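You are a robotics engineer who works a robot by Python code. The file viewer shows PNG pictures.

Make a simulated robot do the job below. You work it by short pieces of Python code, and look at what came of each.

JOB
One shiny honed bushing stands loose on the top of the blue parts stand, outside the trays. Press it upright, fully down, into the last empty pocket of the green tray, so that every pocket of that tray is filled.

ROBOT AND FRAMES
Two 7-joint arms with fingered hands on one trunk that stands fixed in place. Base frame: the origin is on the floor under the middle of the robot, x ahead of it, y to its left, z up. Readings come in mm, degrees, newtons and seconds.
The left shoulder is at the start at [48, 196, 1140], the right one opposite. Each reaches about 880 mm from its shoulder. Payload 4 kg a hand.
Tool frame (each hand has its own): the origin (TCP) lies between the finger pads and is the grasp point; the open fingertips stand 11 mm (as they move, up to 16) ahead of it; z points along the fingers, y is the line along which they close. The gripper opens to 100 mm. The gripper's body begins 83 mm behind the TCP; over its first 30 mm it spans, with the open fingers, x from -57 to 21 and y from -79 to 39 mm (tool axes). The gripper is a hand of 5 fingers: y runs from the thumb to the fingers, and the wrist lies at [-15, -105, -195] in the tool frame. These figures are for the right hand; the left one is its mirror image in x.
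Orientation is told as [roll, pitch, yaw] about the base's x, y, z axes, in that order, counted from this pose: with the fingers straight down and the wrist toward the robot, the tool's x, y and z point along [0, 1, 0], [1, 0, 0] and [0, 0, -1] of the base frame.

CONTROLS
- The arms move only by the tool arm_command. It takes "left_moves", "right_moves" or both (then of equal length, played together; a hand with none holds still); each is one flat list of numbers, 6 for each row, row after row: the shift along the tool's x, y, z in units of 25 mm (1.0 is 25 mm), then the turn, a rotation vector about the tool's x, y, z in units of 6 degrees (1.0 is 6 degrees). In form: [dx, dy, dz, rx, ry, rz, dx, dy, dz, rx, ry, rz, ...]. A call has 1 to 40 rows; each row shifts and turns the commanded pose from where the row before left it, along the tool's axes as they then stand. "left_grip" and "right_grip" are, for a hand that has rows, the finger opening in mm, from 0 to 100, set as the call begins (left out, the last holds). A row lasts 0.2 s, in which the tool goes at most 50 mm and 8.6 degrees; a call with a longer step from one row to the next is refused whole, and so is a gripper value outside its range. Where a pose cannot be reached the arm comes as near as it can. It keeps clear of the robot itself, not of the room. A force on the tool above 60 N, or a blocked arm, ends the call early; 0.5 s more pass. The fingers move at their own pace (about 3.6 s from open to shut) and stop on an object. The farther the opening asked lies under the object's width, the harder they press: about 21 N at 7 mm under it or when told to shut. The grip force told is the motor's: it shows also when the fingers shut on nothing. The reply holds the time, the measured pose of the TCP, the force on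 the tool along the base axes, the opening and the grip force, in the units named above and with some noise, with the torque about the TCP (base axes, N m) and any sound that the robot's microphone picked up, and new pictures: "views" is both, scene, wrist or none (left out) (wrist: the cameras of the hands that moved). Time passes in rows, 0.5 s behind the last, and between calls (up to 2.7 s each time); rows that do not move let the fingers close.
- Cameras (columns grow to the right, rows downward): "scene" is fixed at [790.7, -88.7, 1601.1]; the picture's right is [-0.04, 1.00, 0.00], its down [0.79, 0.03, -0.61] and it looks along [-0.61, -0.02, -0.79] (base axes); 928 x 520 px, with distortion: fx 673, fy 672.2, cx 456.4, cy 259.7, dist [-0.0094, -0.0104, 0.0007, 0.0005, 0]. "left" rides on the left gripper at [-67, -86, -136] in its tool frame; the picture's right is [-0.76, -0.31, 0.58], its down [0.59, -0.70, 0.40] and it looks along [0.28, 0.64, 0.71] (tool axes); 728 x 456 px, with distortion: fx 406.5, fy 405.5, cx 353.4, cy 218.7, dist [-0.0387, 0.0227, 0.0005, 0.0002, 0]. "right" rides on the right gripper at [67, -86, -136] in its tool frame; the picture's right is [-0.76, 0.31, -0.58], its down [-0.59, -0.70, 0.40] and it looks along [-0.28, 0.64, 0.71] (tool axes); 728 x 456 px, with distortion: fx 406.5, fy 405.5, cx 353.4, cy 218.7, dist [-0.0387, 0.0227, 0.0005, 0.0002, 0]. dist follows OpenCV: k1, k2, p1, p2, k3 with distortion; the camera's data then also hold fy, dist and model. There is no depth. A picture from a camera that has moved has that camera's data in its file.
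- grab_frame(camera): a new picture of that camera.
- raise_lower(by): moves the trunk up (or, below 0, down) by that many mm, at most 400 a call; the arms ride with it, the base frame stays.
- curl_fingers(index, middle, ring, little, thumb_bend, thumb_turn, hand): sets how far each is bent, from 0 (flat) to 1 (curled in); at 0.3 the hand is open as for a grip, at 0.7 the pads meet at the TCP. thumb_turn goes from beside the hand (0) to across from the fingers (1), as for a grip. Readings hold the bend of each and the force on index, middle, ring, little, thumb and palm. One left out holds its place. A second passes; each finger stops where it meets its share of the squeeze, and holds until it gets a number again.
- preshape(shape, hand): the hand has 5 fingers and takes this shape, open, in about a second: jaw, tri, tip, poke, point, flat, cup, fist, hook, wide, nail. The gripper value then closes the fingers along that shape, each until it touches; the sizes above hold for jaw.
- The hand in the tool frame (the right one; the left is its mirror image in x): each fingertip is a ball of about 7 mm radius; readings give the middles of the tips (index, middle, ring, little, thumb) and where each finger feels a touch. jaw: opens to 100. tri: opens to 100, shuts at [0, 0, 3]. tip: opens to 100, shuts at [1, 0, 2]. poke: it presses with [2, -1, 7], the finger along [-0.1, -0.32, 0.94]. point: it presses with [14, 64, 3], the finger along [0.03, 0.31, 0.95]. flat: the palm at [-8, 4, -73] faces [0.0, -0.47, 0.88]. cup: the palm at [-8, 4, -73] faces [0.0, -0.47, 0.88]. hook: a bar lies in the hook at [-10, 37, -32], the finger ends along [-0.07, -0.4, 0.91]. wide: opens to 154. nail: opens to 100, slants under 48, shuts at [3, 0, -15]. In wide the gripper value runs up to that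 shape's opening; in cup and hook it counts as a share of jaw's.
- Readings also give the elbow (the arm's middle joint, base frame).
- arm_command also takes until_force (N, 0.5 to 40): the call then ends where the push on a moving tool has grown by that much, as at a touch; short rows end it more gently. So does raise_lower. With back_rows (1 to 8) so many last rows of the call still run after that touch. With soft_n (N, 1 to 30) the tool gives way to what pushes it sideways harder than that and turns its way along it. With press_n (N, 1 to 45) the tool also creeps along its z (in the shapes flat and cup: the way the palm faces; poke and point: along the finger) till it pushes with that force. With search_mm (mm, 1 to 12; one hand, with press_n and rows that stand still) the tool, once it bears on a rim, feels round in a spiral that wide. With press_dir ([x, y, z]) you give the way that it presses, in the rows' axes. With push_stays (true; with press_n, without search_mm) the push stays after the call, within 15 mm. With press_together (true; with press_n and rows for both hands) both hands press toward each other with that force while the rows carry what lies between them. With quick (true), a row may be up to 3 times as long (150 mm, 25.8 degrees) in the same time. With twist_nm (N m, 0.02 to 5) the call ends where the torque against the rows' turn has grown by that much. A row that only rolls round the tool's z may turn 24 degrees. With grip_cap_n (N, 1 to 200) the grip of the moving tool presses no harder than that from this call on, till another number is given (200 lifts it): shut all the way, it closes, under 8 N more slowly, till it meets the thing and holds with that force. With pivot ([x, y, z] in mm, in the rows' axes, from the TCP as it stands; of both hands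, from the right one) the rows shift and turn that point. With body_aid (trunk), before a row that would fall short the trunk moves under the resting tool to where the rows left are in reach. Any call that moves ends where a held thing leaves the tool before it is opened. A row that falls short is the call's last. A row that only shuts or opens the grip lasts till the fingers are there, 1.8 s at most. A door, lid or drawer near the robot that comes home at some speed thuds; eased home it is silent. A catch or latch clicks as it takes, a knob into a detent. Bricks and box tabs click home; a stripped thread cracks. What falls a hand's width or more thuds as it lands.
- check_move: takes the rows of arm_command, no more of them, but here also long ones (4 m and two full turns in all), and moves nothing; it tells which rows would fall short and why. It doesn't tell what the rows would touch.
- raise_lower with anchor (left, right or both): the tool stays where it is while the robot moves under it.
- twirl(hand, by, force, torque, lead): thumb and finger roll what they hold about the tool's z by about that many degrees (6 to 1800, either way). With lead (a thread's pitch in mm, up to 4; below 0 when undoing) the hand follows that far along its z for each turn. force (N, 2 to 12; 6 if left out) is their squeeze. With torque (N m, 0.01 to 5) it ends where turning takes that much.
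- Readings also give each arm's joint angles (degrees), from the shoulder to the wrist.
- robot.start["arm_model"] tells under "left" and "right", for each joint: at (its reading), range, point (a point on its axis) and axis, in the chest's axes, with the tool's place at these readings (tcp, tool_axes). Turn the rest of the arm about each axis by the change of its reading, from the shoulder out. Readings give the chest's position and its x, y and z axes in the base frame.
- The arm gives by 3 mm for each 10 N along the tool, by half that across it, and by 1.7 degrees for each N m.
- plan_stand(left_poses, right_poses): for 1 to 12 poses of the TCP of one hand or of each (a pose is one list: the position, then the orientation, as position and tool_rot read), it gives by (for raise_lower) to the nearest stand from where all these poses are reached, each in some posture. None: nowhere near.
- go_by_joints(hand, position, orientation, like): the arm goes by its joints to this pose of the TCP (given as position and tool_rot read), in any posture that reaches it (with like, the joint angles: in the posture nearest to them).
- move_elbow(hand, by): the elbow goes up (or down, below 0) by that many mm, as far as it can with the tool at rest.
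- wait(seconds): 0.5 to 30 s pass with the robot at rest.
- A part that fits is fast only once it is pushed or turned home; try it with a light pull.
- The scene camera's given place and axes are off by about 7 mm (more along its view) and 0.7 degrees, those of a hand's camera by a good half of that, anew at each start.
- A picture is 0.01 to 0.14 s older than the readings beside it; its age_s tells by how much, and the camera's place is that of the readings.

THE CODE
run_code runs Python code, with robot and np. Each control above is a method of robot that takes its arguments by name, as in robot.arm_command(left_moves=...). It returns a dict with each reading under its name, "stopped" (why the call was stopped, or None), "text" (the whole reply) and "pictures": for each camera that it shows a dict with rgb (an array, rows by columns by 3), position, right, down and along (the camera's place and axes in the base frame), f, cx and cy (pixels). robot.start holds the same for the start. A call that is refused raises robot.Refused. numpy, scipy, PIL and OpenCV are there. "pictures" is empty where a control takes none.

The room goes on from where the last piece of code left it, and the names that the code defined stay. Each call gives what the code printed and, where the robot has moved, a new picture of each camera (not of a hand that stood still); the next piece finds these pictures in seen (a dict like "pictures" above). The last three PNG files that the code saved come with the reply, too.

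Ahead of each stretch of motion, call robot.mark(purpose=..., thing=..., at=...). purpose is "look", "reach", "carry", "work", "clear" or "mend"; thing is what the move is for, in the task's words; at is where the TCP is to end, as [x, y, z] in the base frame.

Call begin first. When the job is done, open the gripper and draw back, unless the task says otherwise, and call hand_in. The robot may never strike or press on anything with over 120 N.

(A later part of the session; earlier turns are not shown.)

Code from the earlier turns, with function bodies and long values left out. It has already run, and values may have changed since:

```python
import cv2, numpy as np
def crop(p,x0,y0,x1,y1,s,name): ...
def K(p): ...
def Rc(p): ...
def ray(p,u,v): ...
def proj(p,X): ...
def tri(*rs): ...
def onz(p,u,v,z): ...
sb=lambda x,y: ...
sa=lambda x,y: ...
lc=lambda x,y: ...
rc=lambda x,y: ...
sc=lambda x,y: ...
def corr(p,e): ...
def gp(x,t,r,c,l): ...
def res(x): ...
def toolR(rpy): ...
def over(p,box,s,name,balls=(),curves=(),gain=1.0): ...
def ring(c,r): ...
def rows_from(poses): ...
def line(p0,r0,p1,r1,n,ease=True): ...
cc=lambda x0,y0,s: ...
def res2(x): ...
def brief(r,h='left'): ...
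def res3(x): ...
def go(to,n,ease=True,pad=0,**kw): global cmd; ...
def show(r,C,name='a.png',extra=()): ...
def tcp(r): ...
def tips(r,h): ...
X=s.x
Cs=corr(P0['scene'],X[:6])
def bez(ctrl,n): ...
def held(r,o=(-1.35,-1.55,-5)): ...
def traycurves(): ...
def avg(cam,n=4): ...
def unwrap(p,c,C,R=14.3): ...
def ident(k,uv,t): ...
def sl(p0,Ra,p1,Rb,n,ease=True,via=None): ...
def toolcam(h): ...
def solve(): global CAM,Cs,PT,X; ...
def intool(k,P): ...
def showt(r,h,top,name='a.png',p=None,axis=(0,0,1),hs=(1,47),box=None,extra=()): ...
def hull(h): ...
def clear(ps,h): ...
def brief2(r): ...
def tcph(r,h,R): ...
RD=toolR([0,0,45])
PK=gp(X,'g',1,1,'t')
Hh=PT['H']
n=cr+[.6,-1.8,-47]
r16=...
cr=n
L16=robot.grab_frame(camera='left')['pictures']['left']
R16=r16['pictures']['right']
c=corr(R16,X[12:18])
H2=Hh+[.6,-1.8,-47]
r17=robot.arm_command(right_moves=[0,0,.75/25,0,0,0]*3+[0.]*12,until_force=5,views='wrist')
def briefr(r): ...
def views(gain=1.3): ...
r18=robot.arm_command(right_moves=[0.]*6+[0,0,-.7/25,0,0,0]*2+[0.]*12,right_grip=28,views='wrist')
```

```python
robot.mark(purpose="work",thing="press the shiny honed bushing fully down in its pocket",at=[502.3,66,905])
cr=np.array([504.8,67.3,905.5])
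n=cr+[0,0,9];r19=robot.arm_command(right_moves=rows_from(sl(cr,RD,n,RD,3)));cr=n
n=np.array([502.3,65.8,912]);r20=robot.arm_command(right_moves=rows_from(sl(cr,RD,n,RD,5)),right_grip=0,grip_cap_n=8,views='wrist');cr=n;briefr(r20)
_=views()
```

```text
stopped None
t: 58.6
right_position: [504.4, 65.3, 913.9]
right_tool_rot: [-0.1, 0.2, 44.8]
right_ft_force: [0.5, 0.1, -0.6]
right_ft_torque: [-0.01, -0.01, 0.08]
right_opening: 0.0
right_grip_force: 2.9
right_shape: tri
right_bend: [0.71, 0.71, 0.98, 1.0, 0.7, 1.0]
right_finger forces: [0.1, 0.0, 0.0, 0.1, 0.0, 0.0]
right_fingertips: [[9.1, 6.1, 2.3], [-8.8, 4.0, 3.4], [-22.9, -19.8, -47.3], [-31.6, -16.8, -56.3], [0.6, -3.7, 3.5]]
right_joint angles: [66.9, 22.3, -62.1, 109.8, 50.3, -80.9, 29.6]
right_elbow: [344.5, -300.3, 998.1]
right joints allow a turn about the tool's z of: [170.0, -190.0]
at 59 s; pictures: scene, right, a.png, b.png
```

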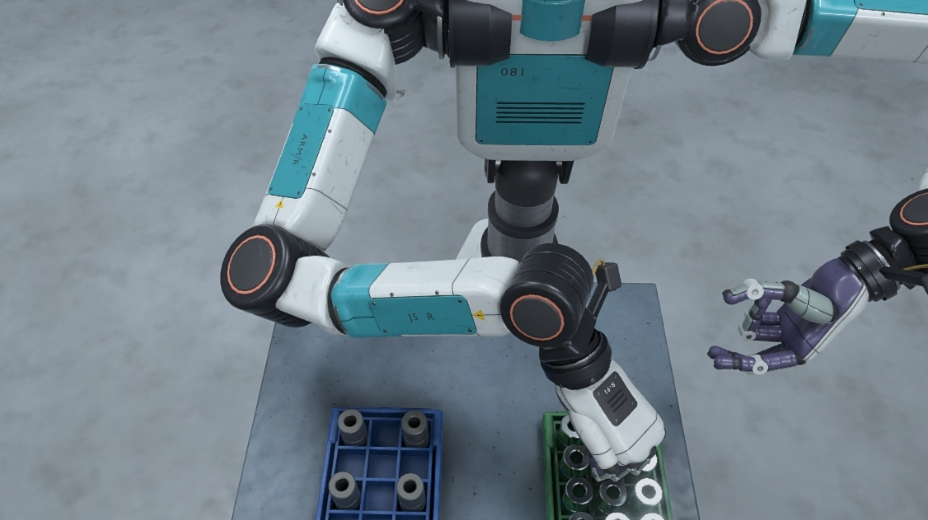

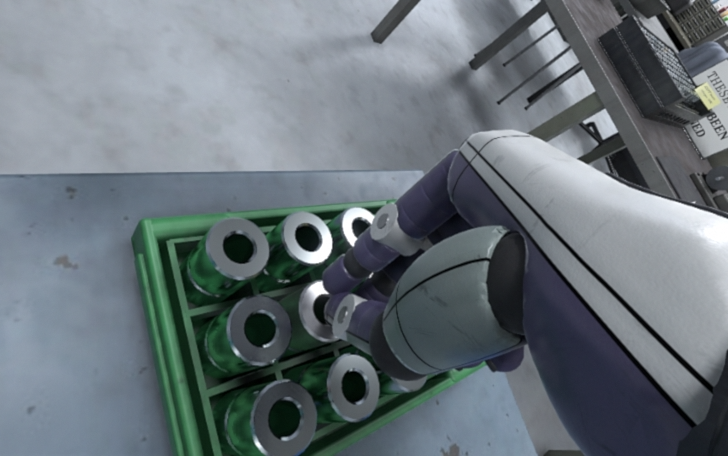

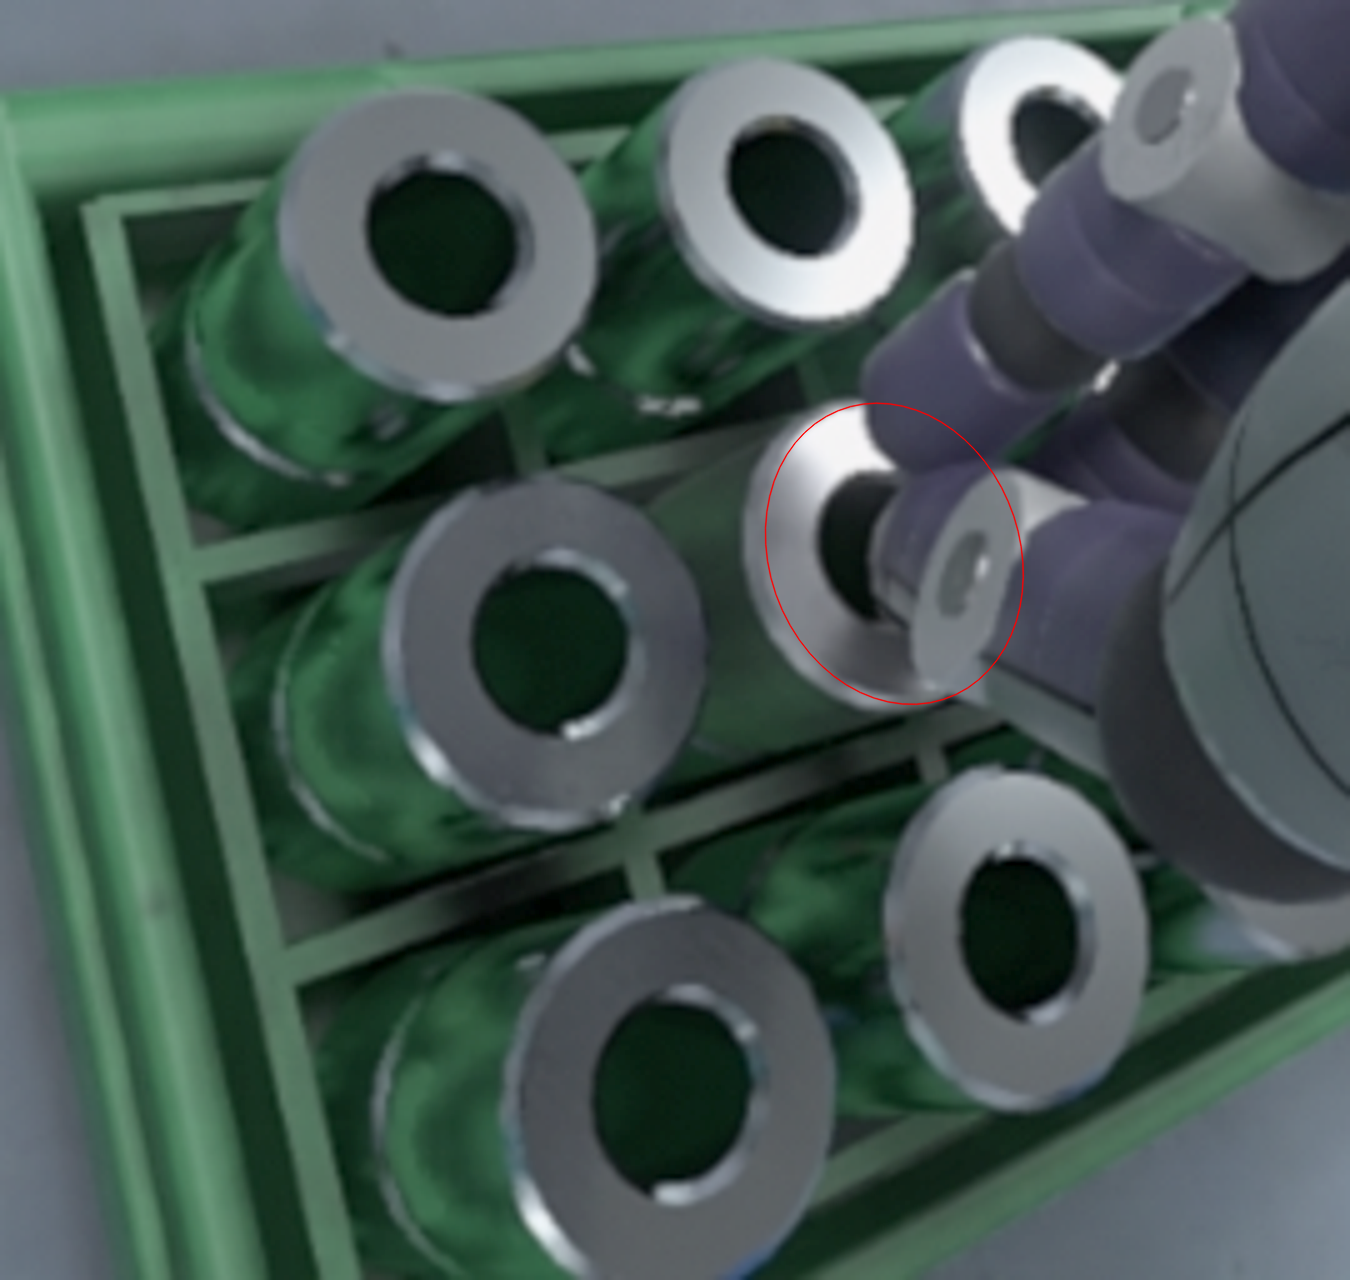

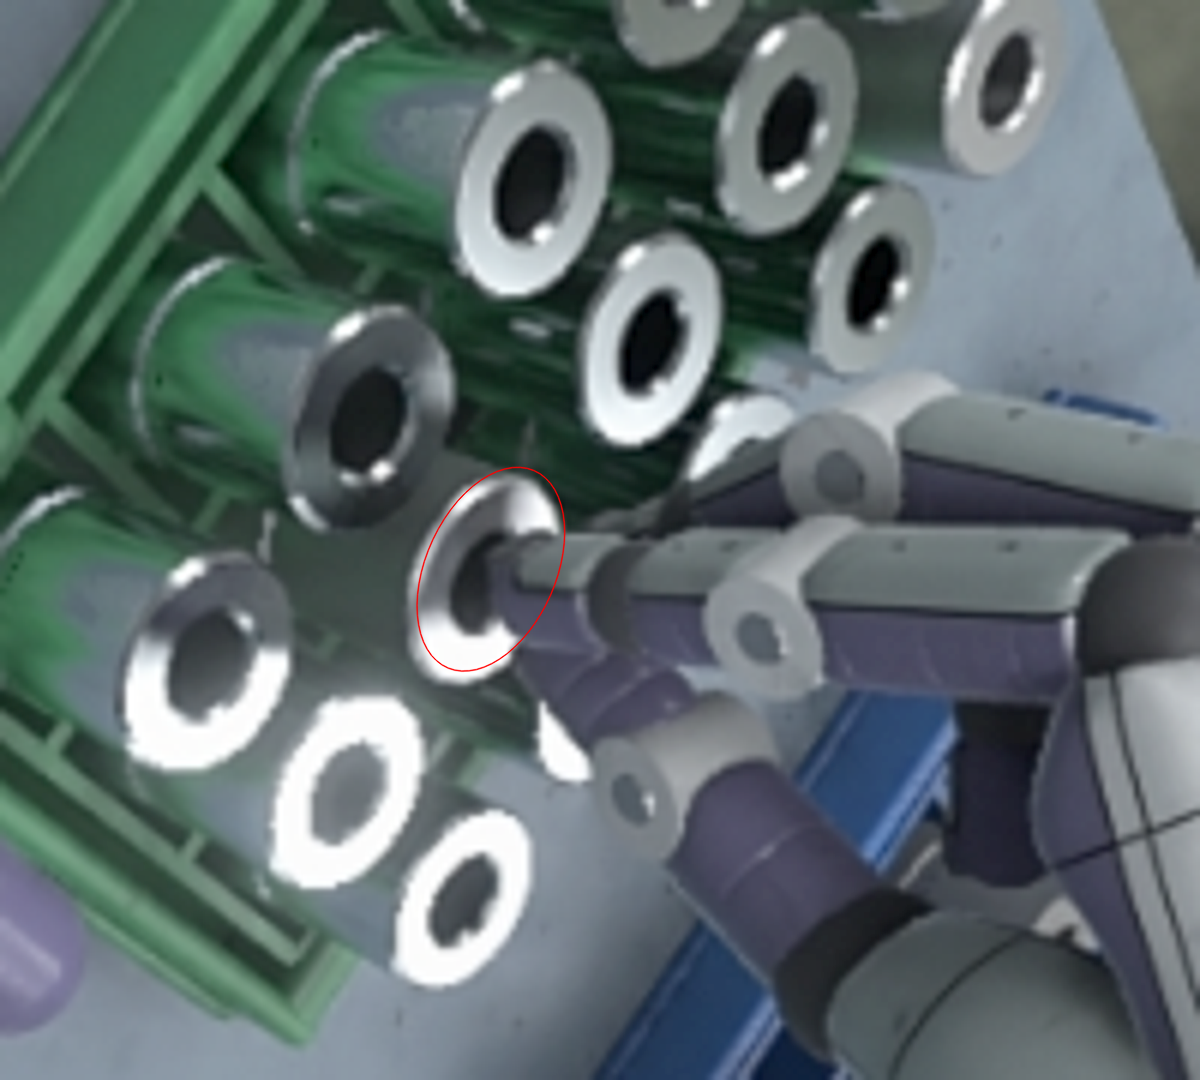

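```python
rows=[0,-1.3/25,2.5/25,0,0,0]*2+[0,0,1.2/25,0,0,0]*10
r21=robot.arm_command(right_moves=rows,until_force=10,views='wrist');briefr(r21)
w=robot.wait(seconds=0.6);briefr(w)
_=views()
```

```text
stopped stopped in row 9 (right hand): the force on the tool changed by as much as was asked; the commanded pose now lies on the row's line, as far along as the tool got
t: 60.9
right_position: [501.9, 64.0, 905.9]
right_tool_rot: [0.0, 0.3, 44.9]
right_ft_force: [0.5, -0.3, 2.6]
right_ft_torque: [0.0, 0.02, 0.01]
right_opening: 0.0
right_grip_force: 8.3
right_shape: tri
right_bend: [0.71, 0.71, 1.0, 1.0, 0.7, 1.0]
right_finger forces: [0.1, 0.0, 0.1, 0.0, 0.1, 0.0]
right_fingertips: [[8.8, 3.5, 1.3], [-8.6, 2.0, 5.0], [-23.1, -19.2, -54.5], [-31.4, -16.8, -61.4], [0.1, -3.2, 2.2]]
right_joint angles: [66.1, 22.5, -62.3, 110.1, 49.6, -80.4, 29.6]
right_elbow: [339.3, -301.9, 993.2]
right joints allow a turn about the tool's z of: [140.0, -190.0]
stopped in row 9 (right hand): the force on the tool changed by as much as was asked; the commanded pose now lies on the row's line, as far along as the tool got
stopped None
t: 61.5
right_position: [501.8, 64.0, 905.9]
right_tool_rot: [0.0, 0.3, 44.9]
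right_ft_force: [-0.1, -0.3, 2.3]
right_mean force: [-0.35, -0.18, 2.22]
right_ft_torque: [-0.01, 0.0, -0.01]
right_opening: 0.0
right_grip_force: 8.0
right_shape: tri
right_bend: [0.71, 0.71, 1.0, 1.0, 0.7, 1.0]
right_finger forces: [0.0, 0.1, 0.0, 0.1, 0.1, 0.0]
right_fingertips: [[8.8, 3.5, 1.3], [-8.6, 2.0, 5.0], [-22.9, -19.0, -54.0], [-32.0, -17.0, -62.6], [0.1, -3.2, 2.2]]
right_joint angles: [66.1, 22.5, -62.3, 110.2, 49.6, -80.4, 29.7]
right_elbow: [338.9, -301.5, 992.9]
at 61 s; pictures: scene, right, a.png, b.png
```

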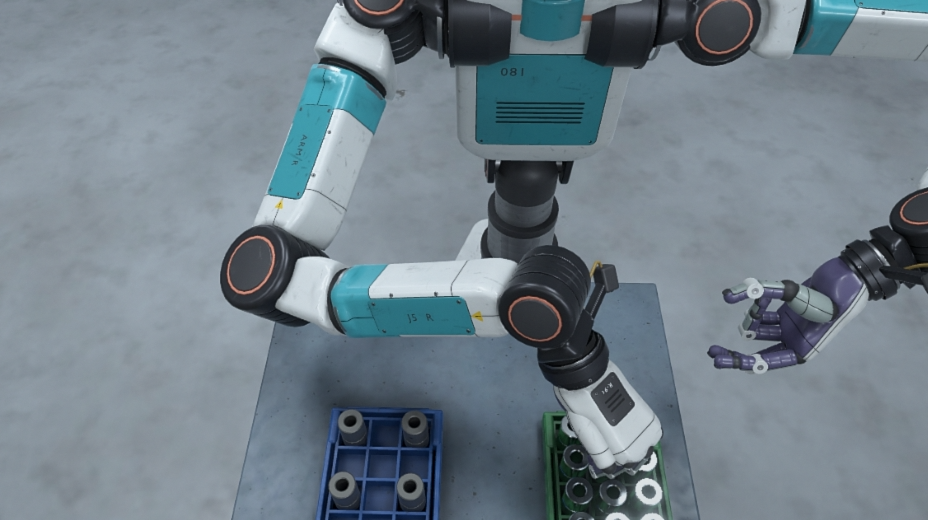

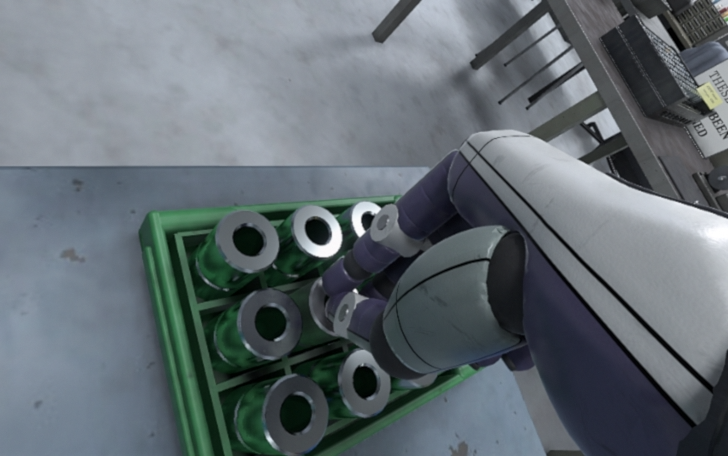

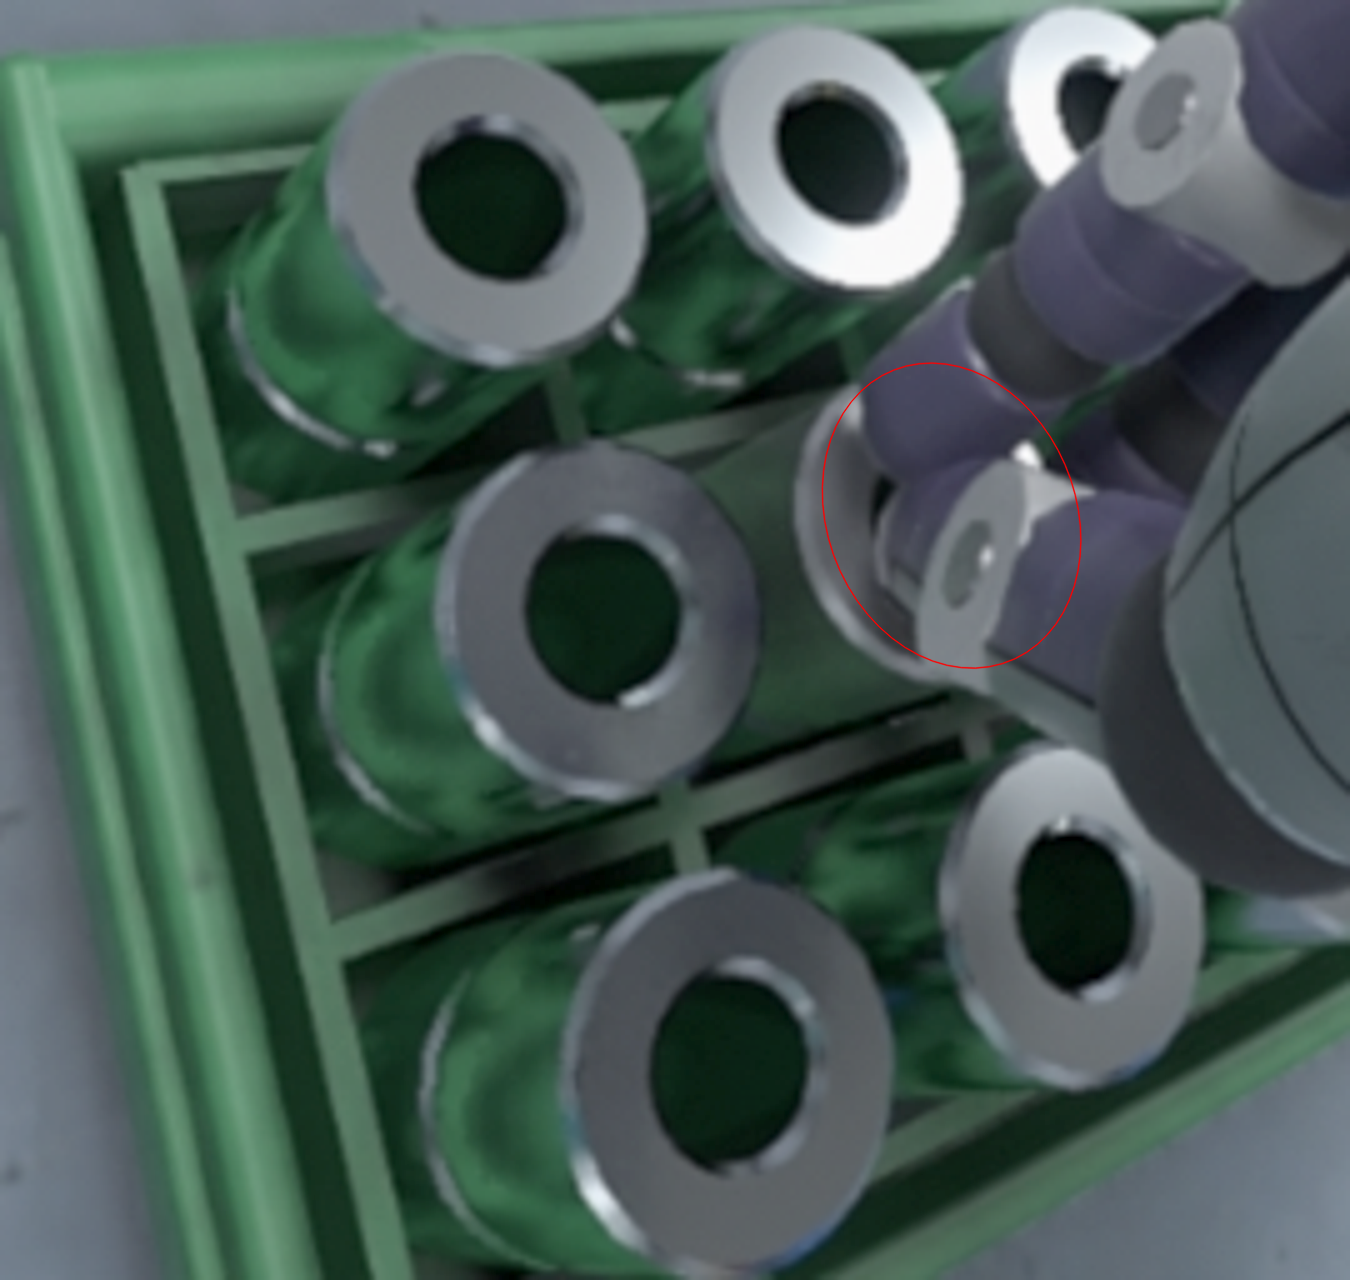

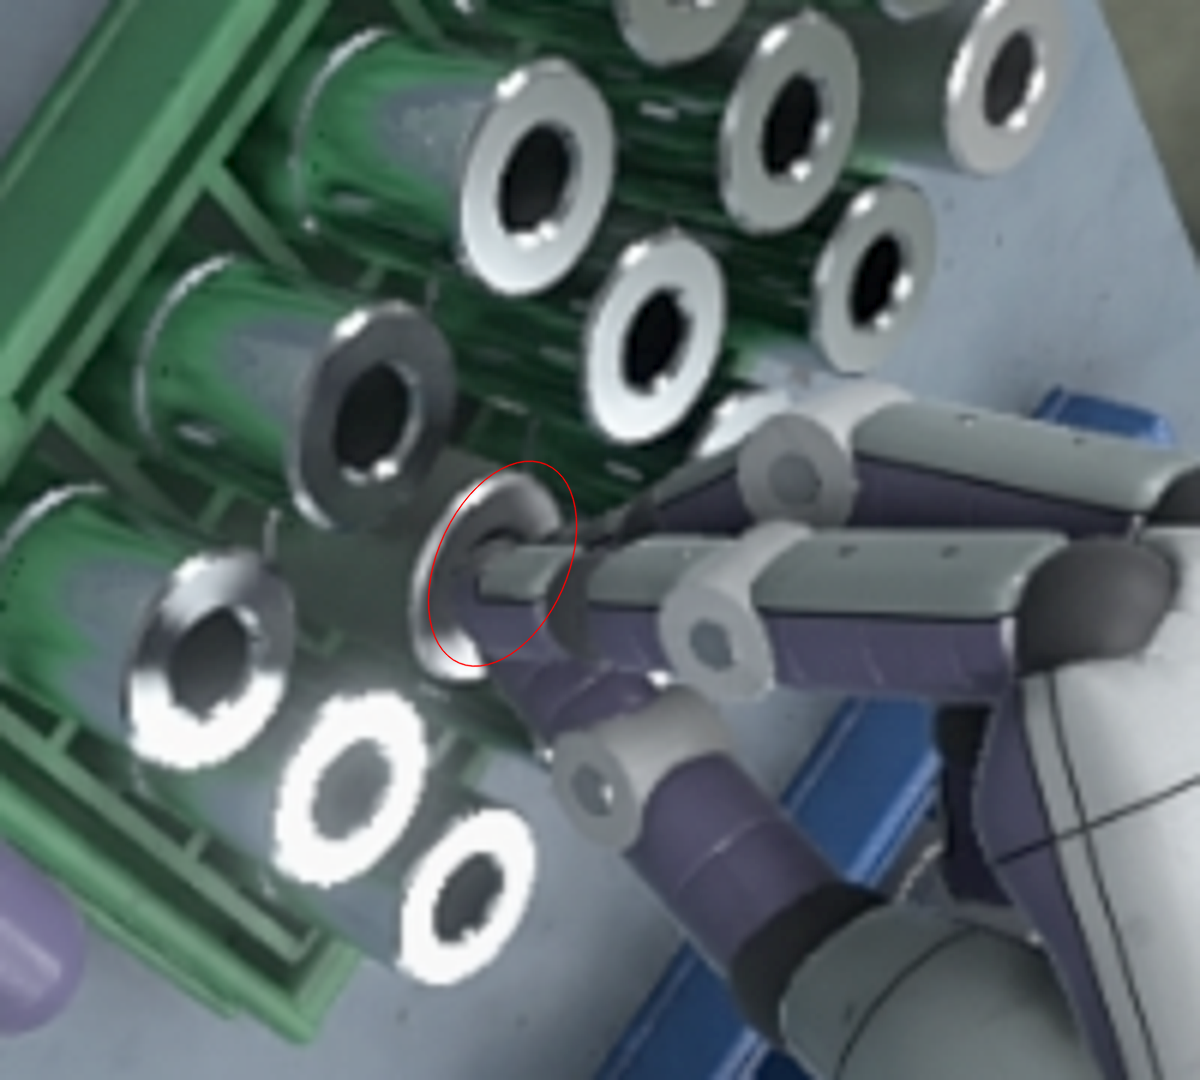

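```python
cr=np.array([501.8,64,905.5]);n=cr+[0,0,14];e=np.array([455,-40,1010.])
robot.mark(purpose="clear",thing="shiny honed bushing in the green tray",at=e.tolist())
robot.arm_command(right_moves=rows_from(sl(cr,RD,n,RD,2,False)))
r22=robot.arm_command(right_moves=rows_from(sl(n,RD,e,toolR([0,0,30]),13,via=[n+[0,0,60]])),right_grip=80,views='both');briefr(r22)
Sf=avg('scene',3);Lf=avg('left',3);cl=corr(Lf,X[6:12])
rg=lambda c:[(c,ring(gp(X,'g',a,b,'t'),7.3),(255,0,0)) for a in range(5) for b in range(3)]
over(Sf,(520,390,700,520),6,'a.png',[],rg(Cs),gain=1.2)
over(Lf,(320,0,560,250),5,'b.png',[],rg(cl),gain=1.2)
```

```text
stopped None
t: 65.1
right_position: [454.5, -39.5, 1010.8]
right_tool_rot: [0.2, -0.2, 30.2]
right_ft_force: [-0.4, -0.1, 0.3]
right_ft_torque: [0.01, -0.02, 0.01]
right_opening: 80.3
right_grip_force: 0.0
right_shape: tri
right_bend: [0.38, 0.38, 0.93, 0.95, 0.38, 0.98]
right_finger forces: [0.1, 0.1, 0.1, 0.1, 0.0, 0.1]
right_fingertips: [[7.1, 46.6, 3.0], [-8.0, 47.0, 3.8], [-23.3, -15.6, -41.0], [-32.8, -14.8, -48.2], [0.1, -48.1, 3.2]]
right_joint angles: [71.3, 34.6, -49.7, 128.8, 59.1, -98.3, 45.8]
right_elbow: [325.6, -369.2, 1038.4]
right joints allow a turn about the tool's z of: [150.0, -210.0]
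at 65 s; pictures: scene, right, a.png, b.png
```

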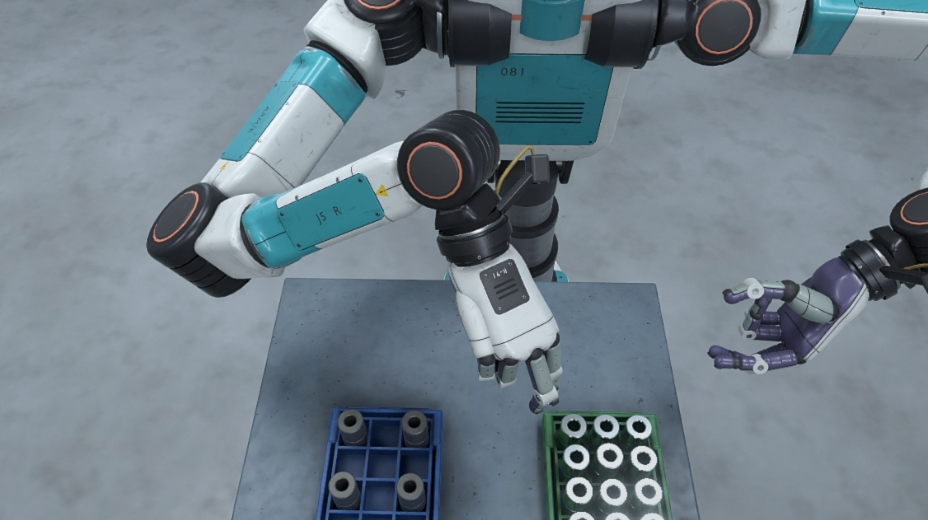

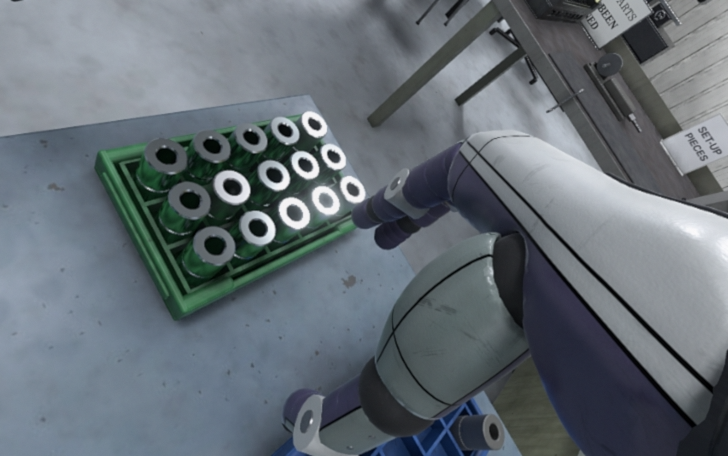

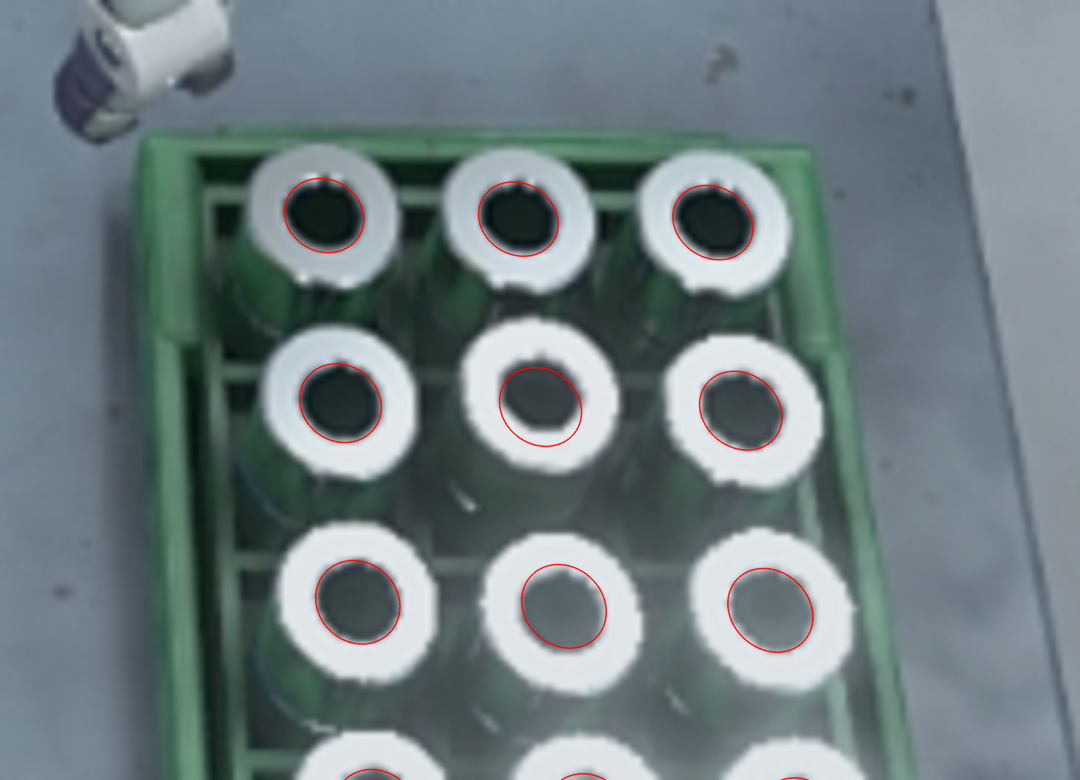

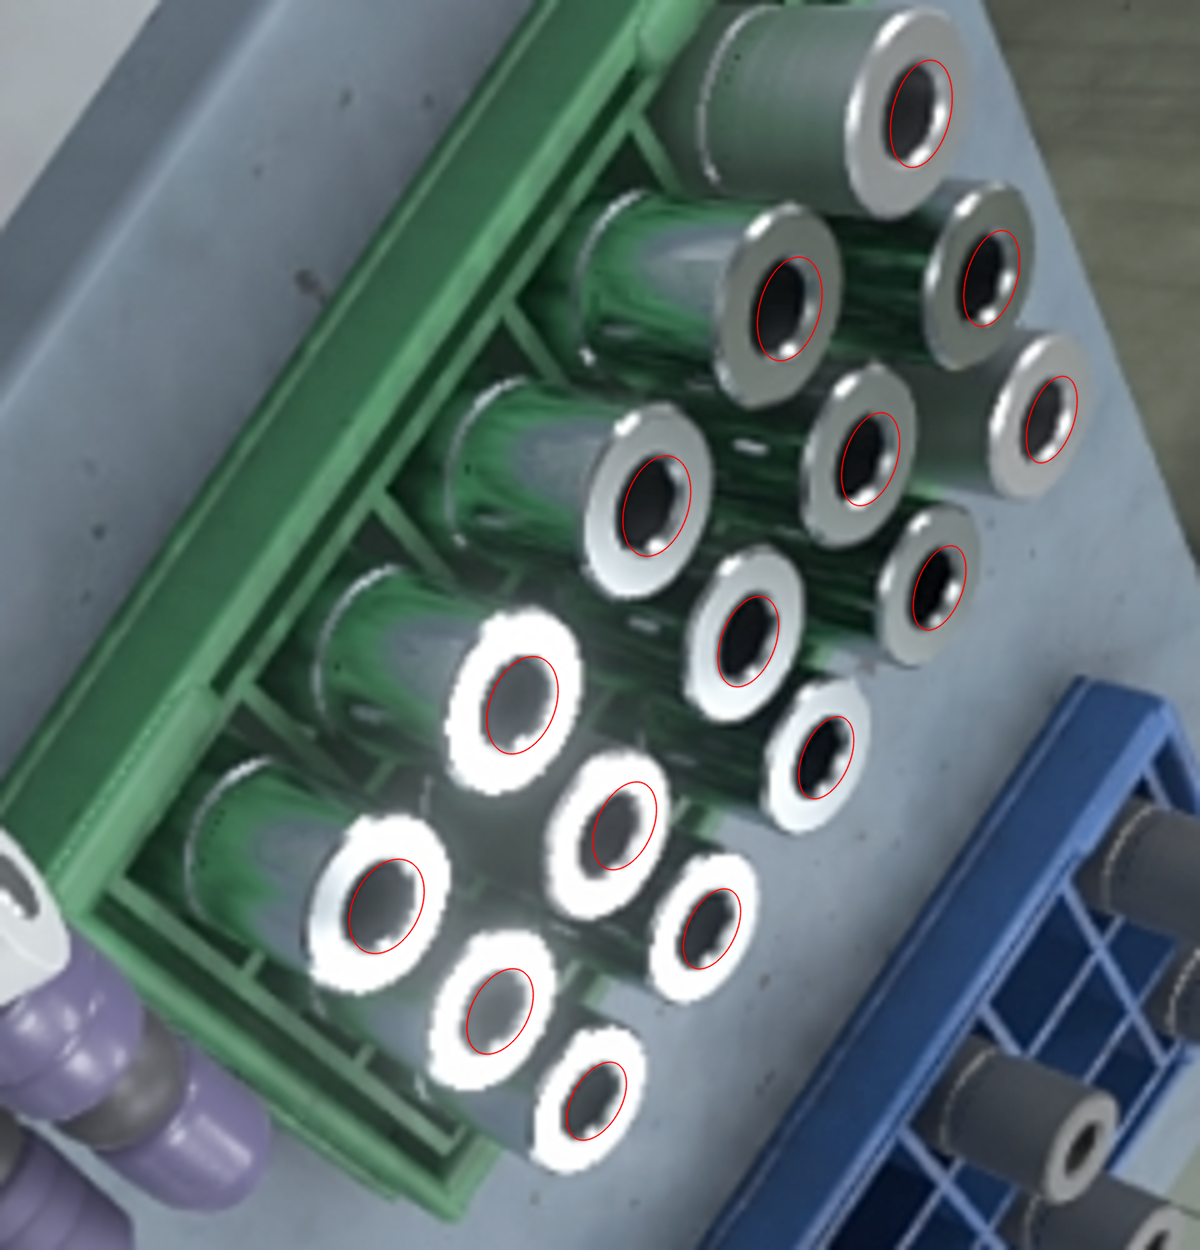

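```python
f=cc(320,0,5)
for k,(a,b) in {'new':((540,395),(608,834)),'01':((518,219),(492,1009)),'12':((742,411),(513,700)),'10':((340,402),(704,927)),'21':((562,613),(746,634))}.items():
    print(k,tri(ray(Cs,*sb(*a)),ray(cl,*f(*b)))[0])
```

```text
new [501.07  66.62 892.54]
01 [467.37  66.32 892.59]
12 [503.4  102.62 892.55]
10 [503.2   30.48 892.61]
21 [540.51  66.04 892.71]
at 65 s; pictures: none, as the robot has not moved
```

Request:
hand_in()

```text
Handed in.
```

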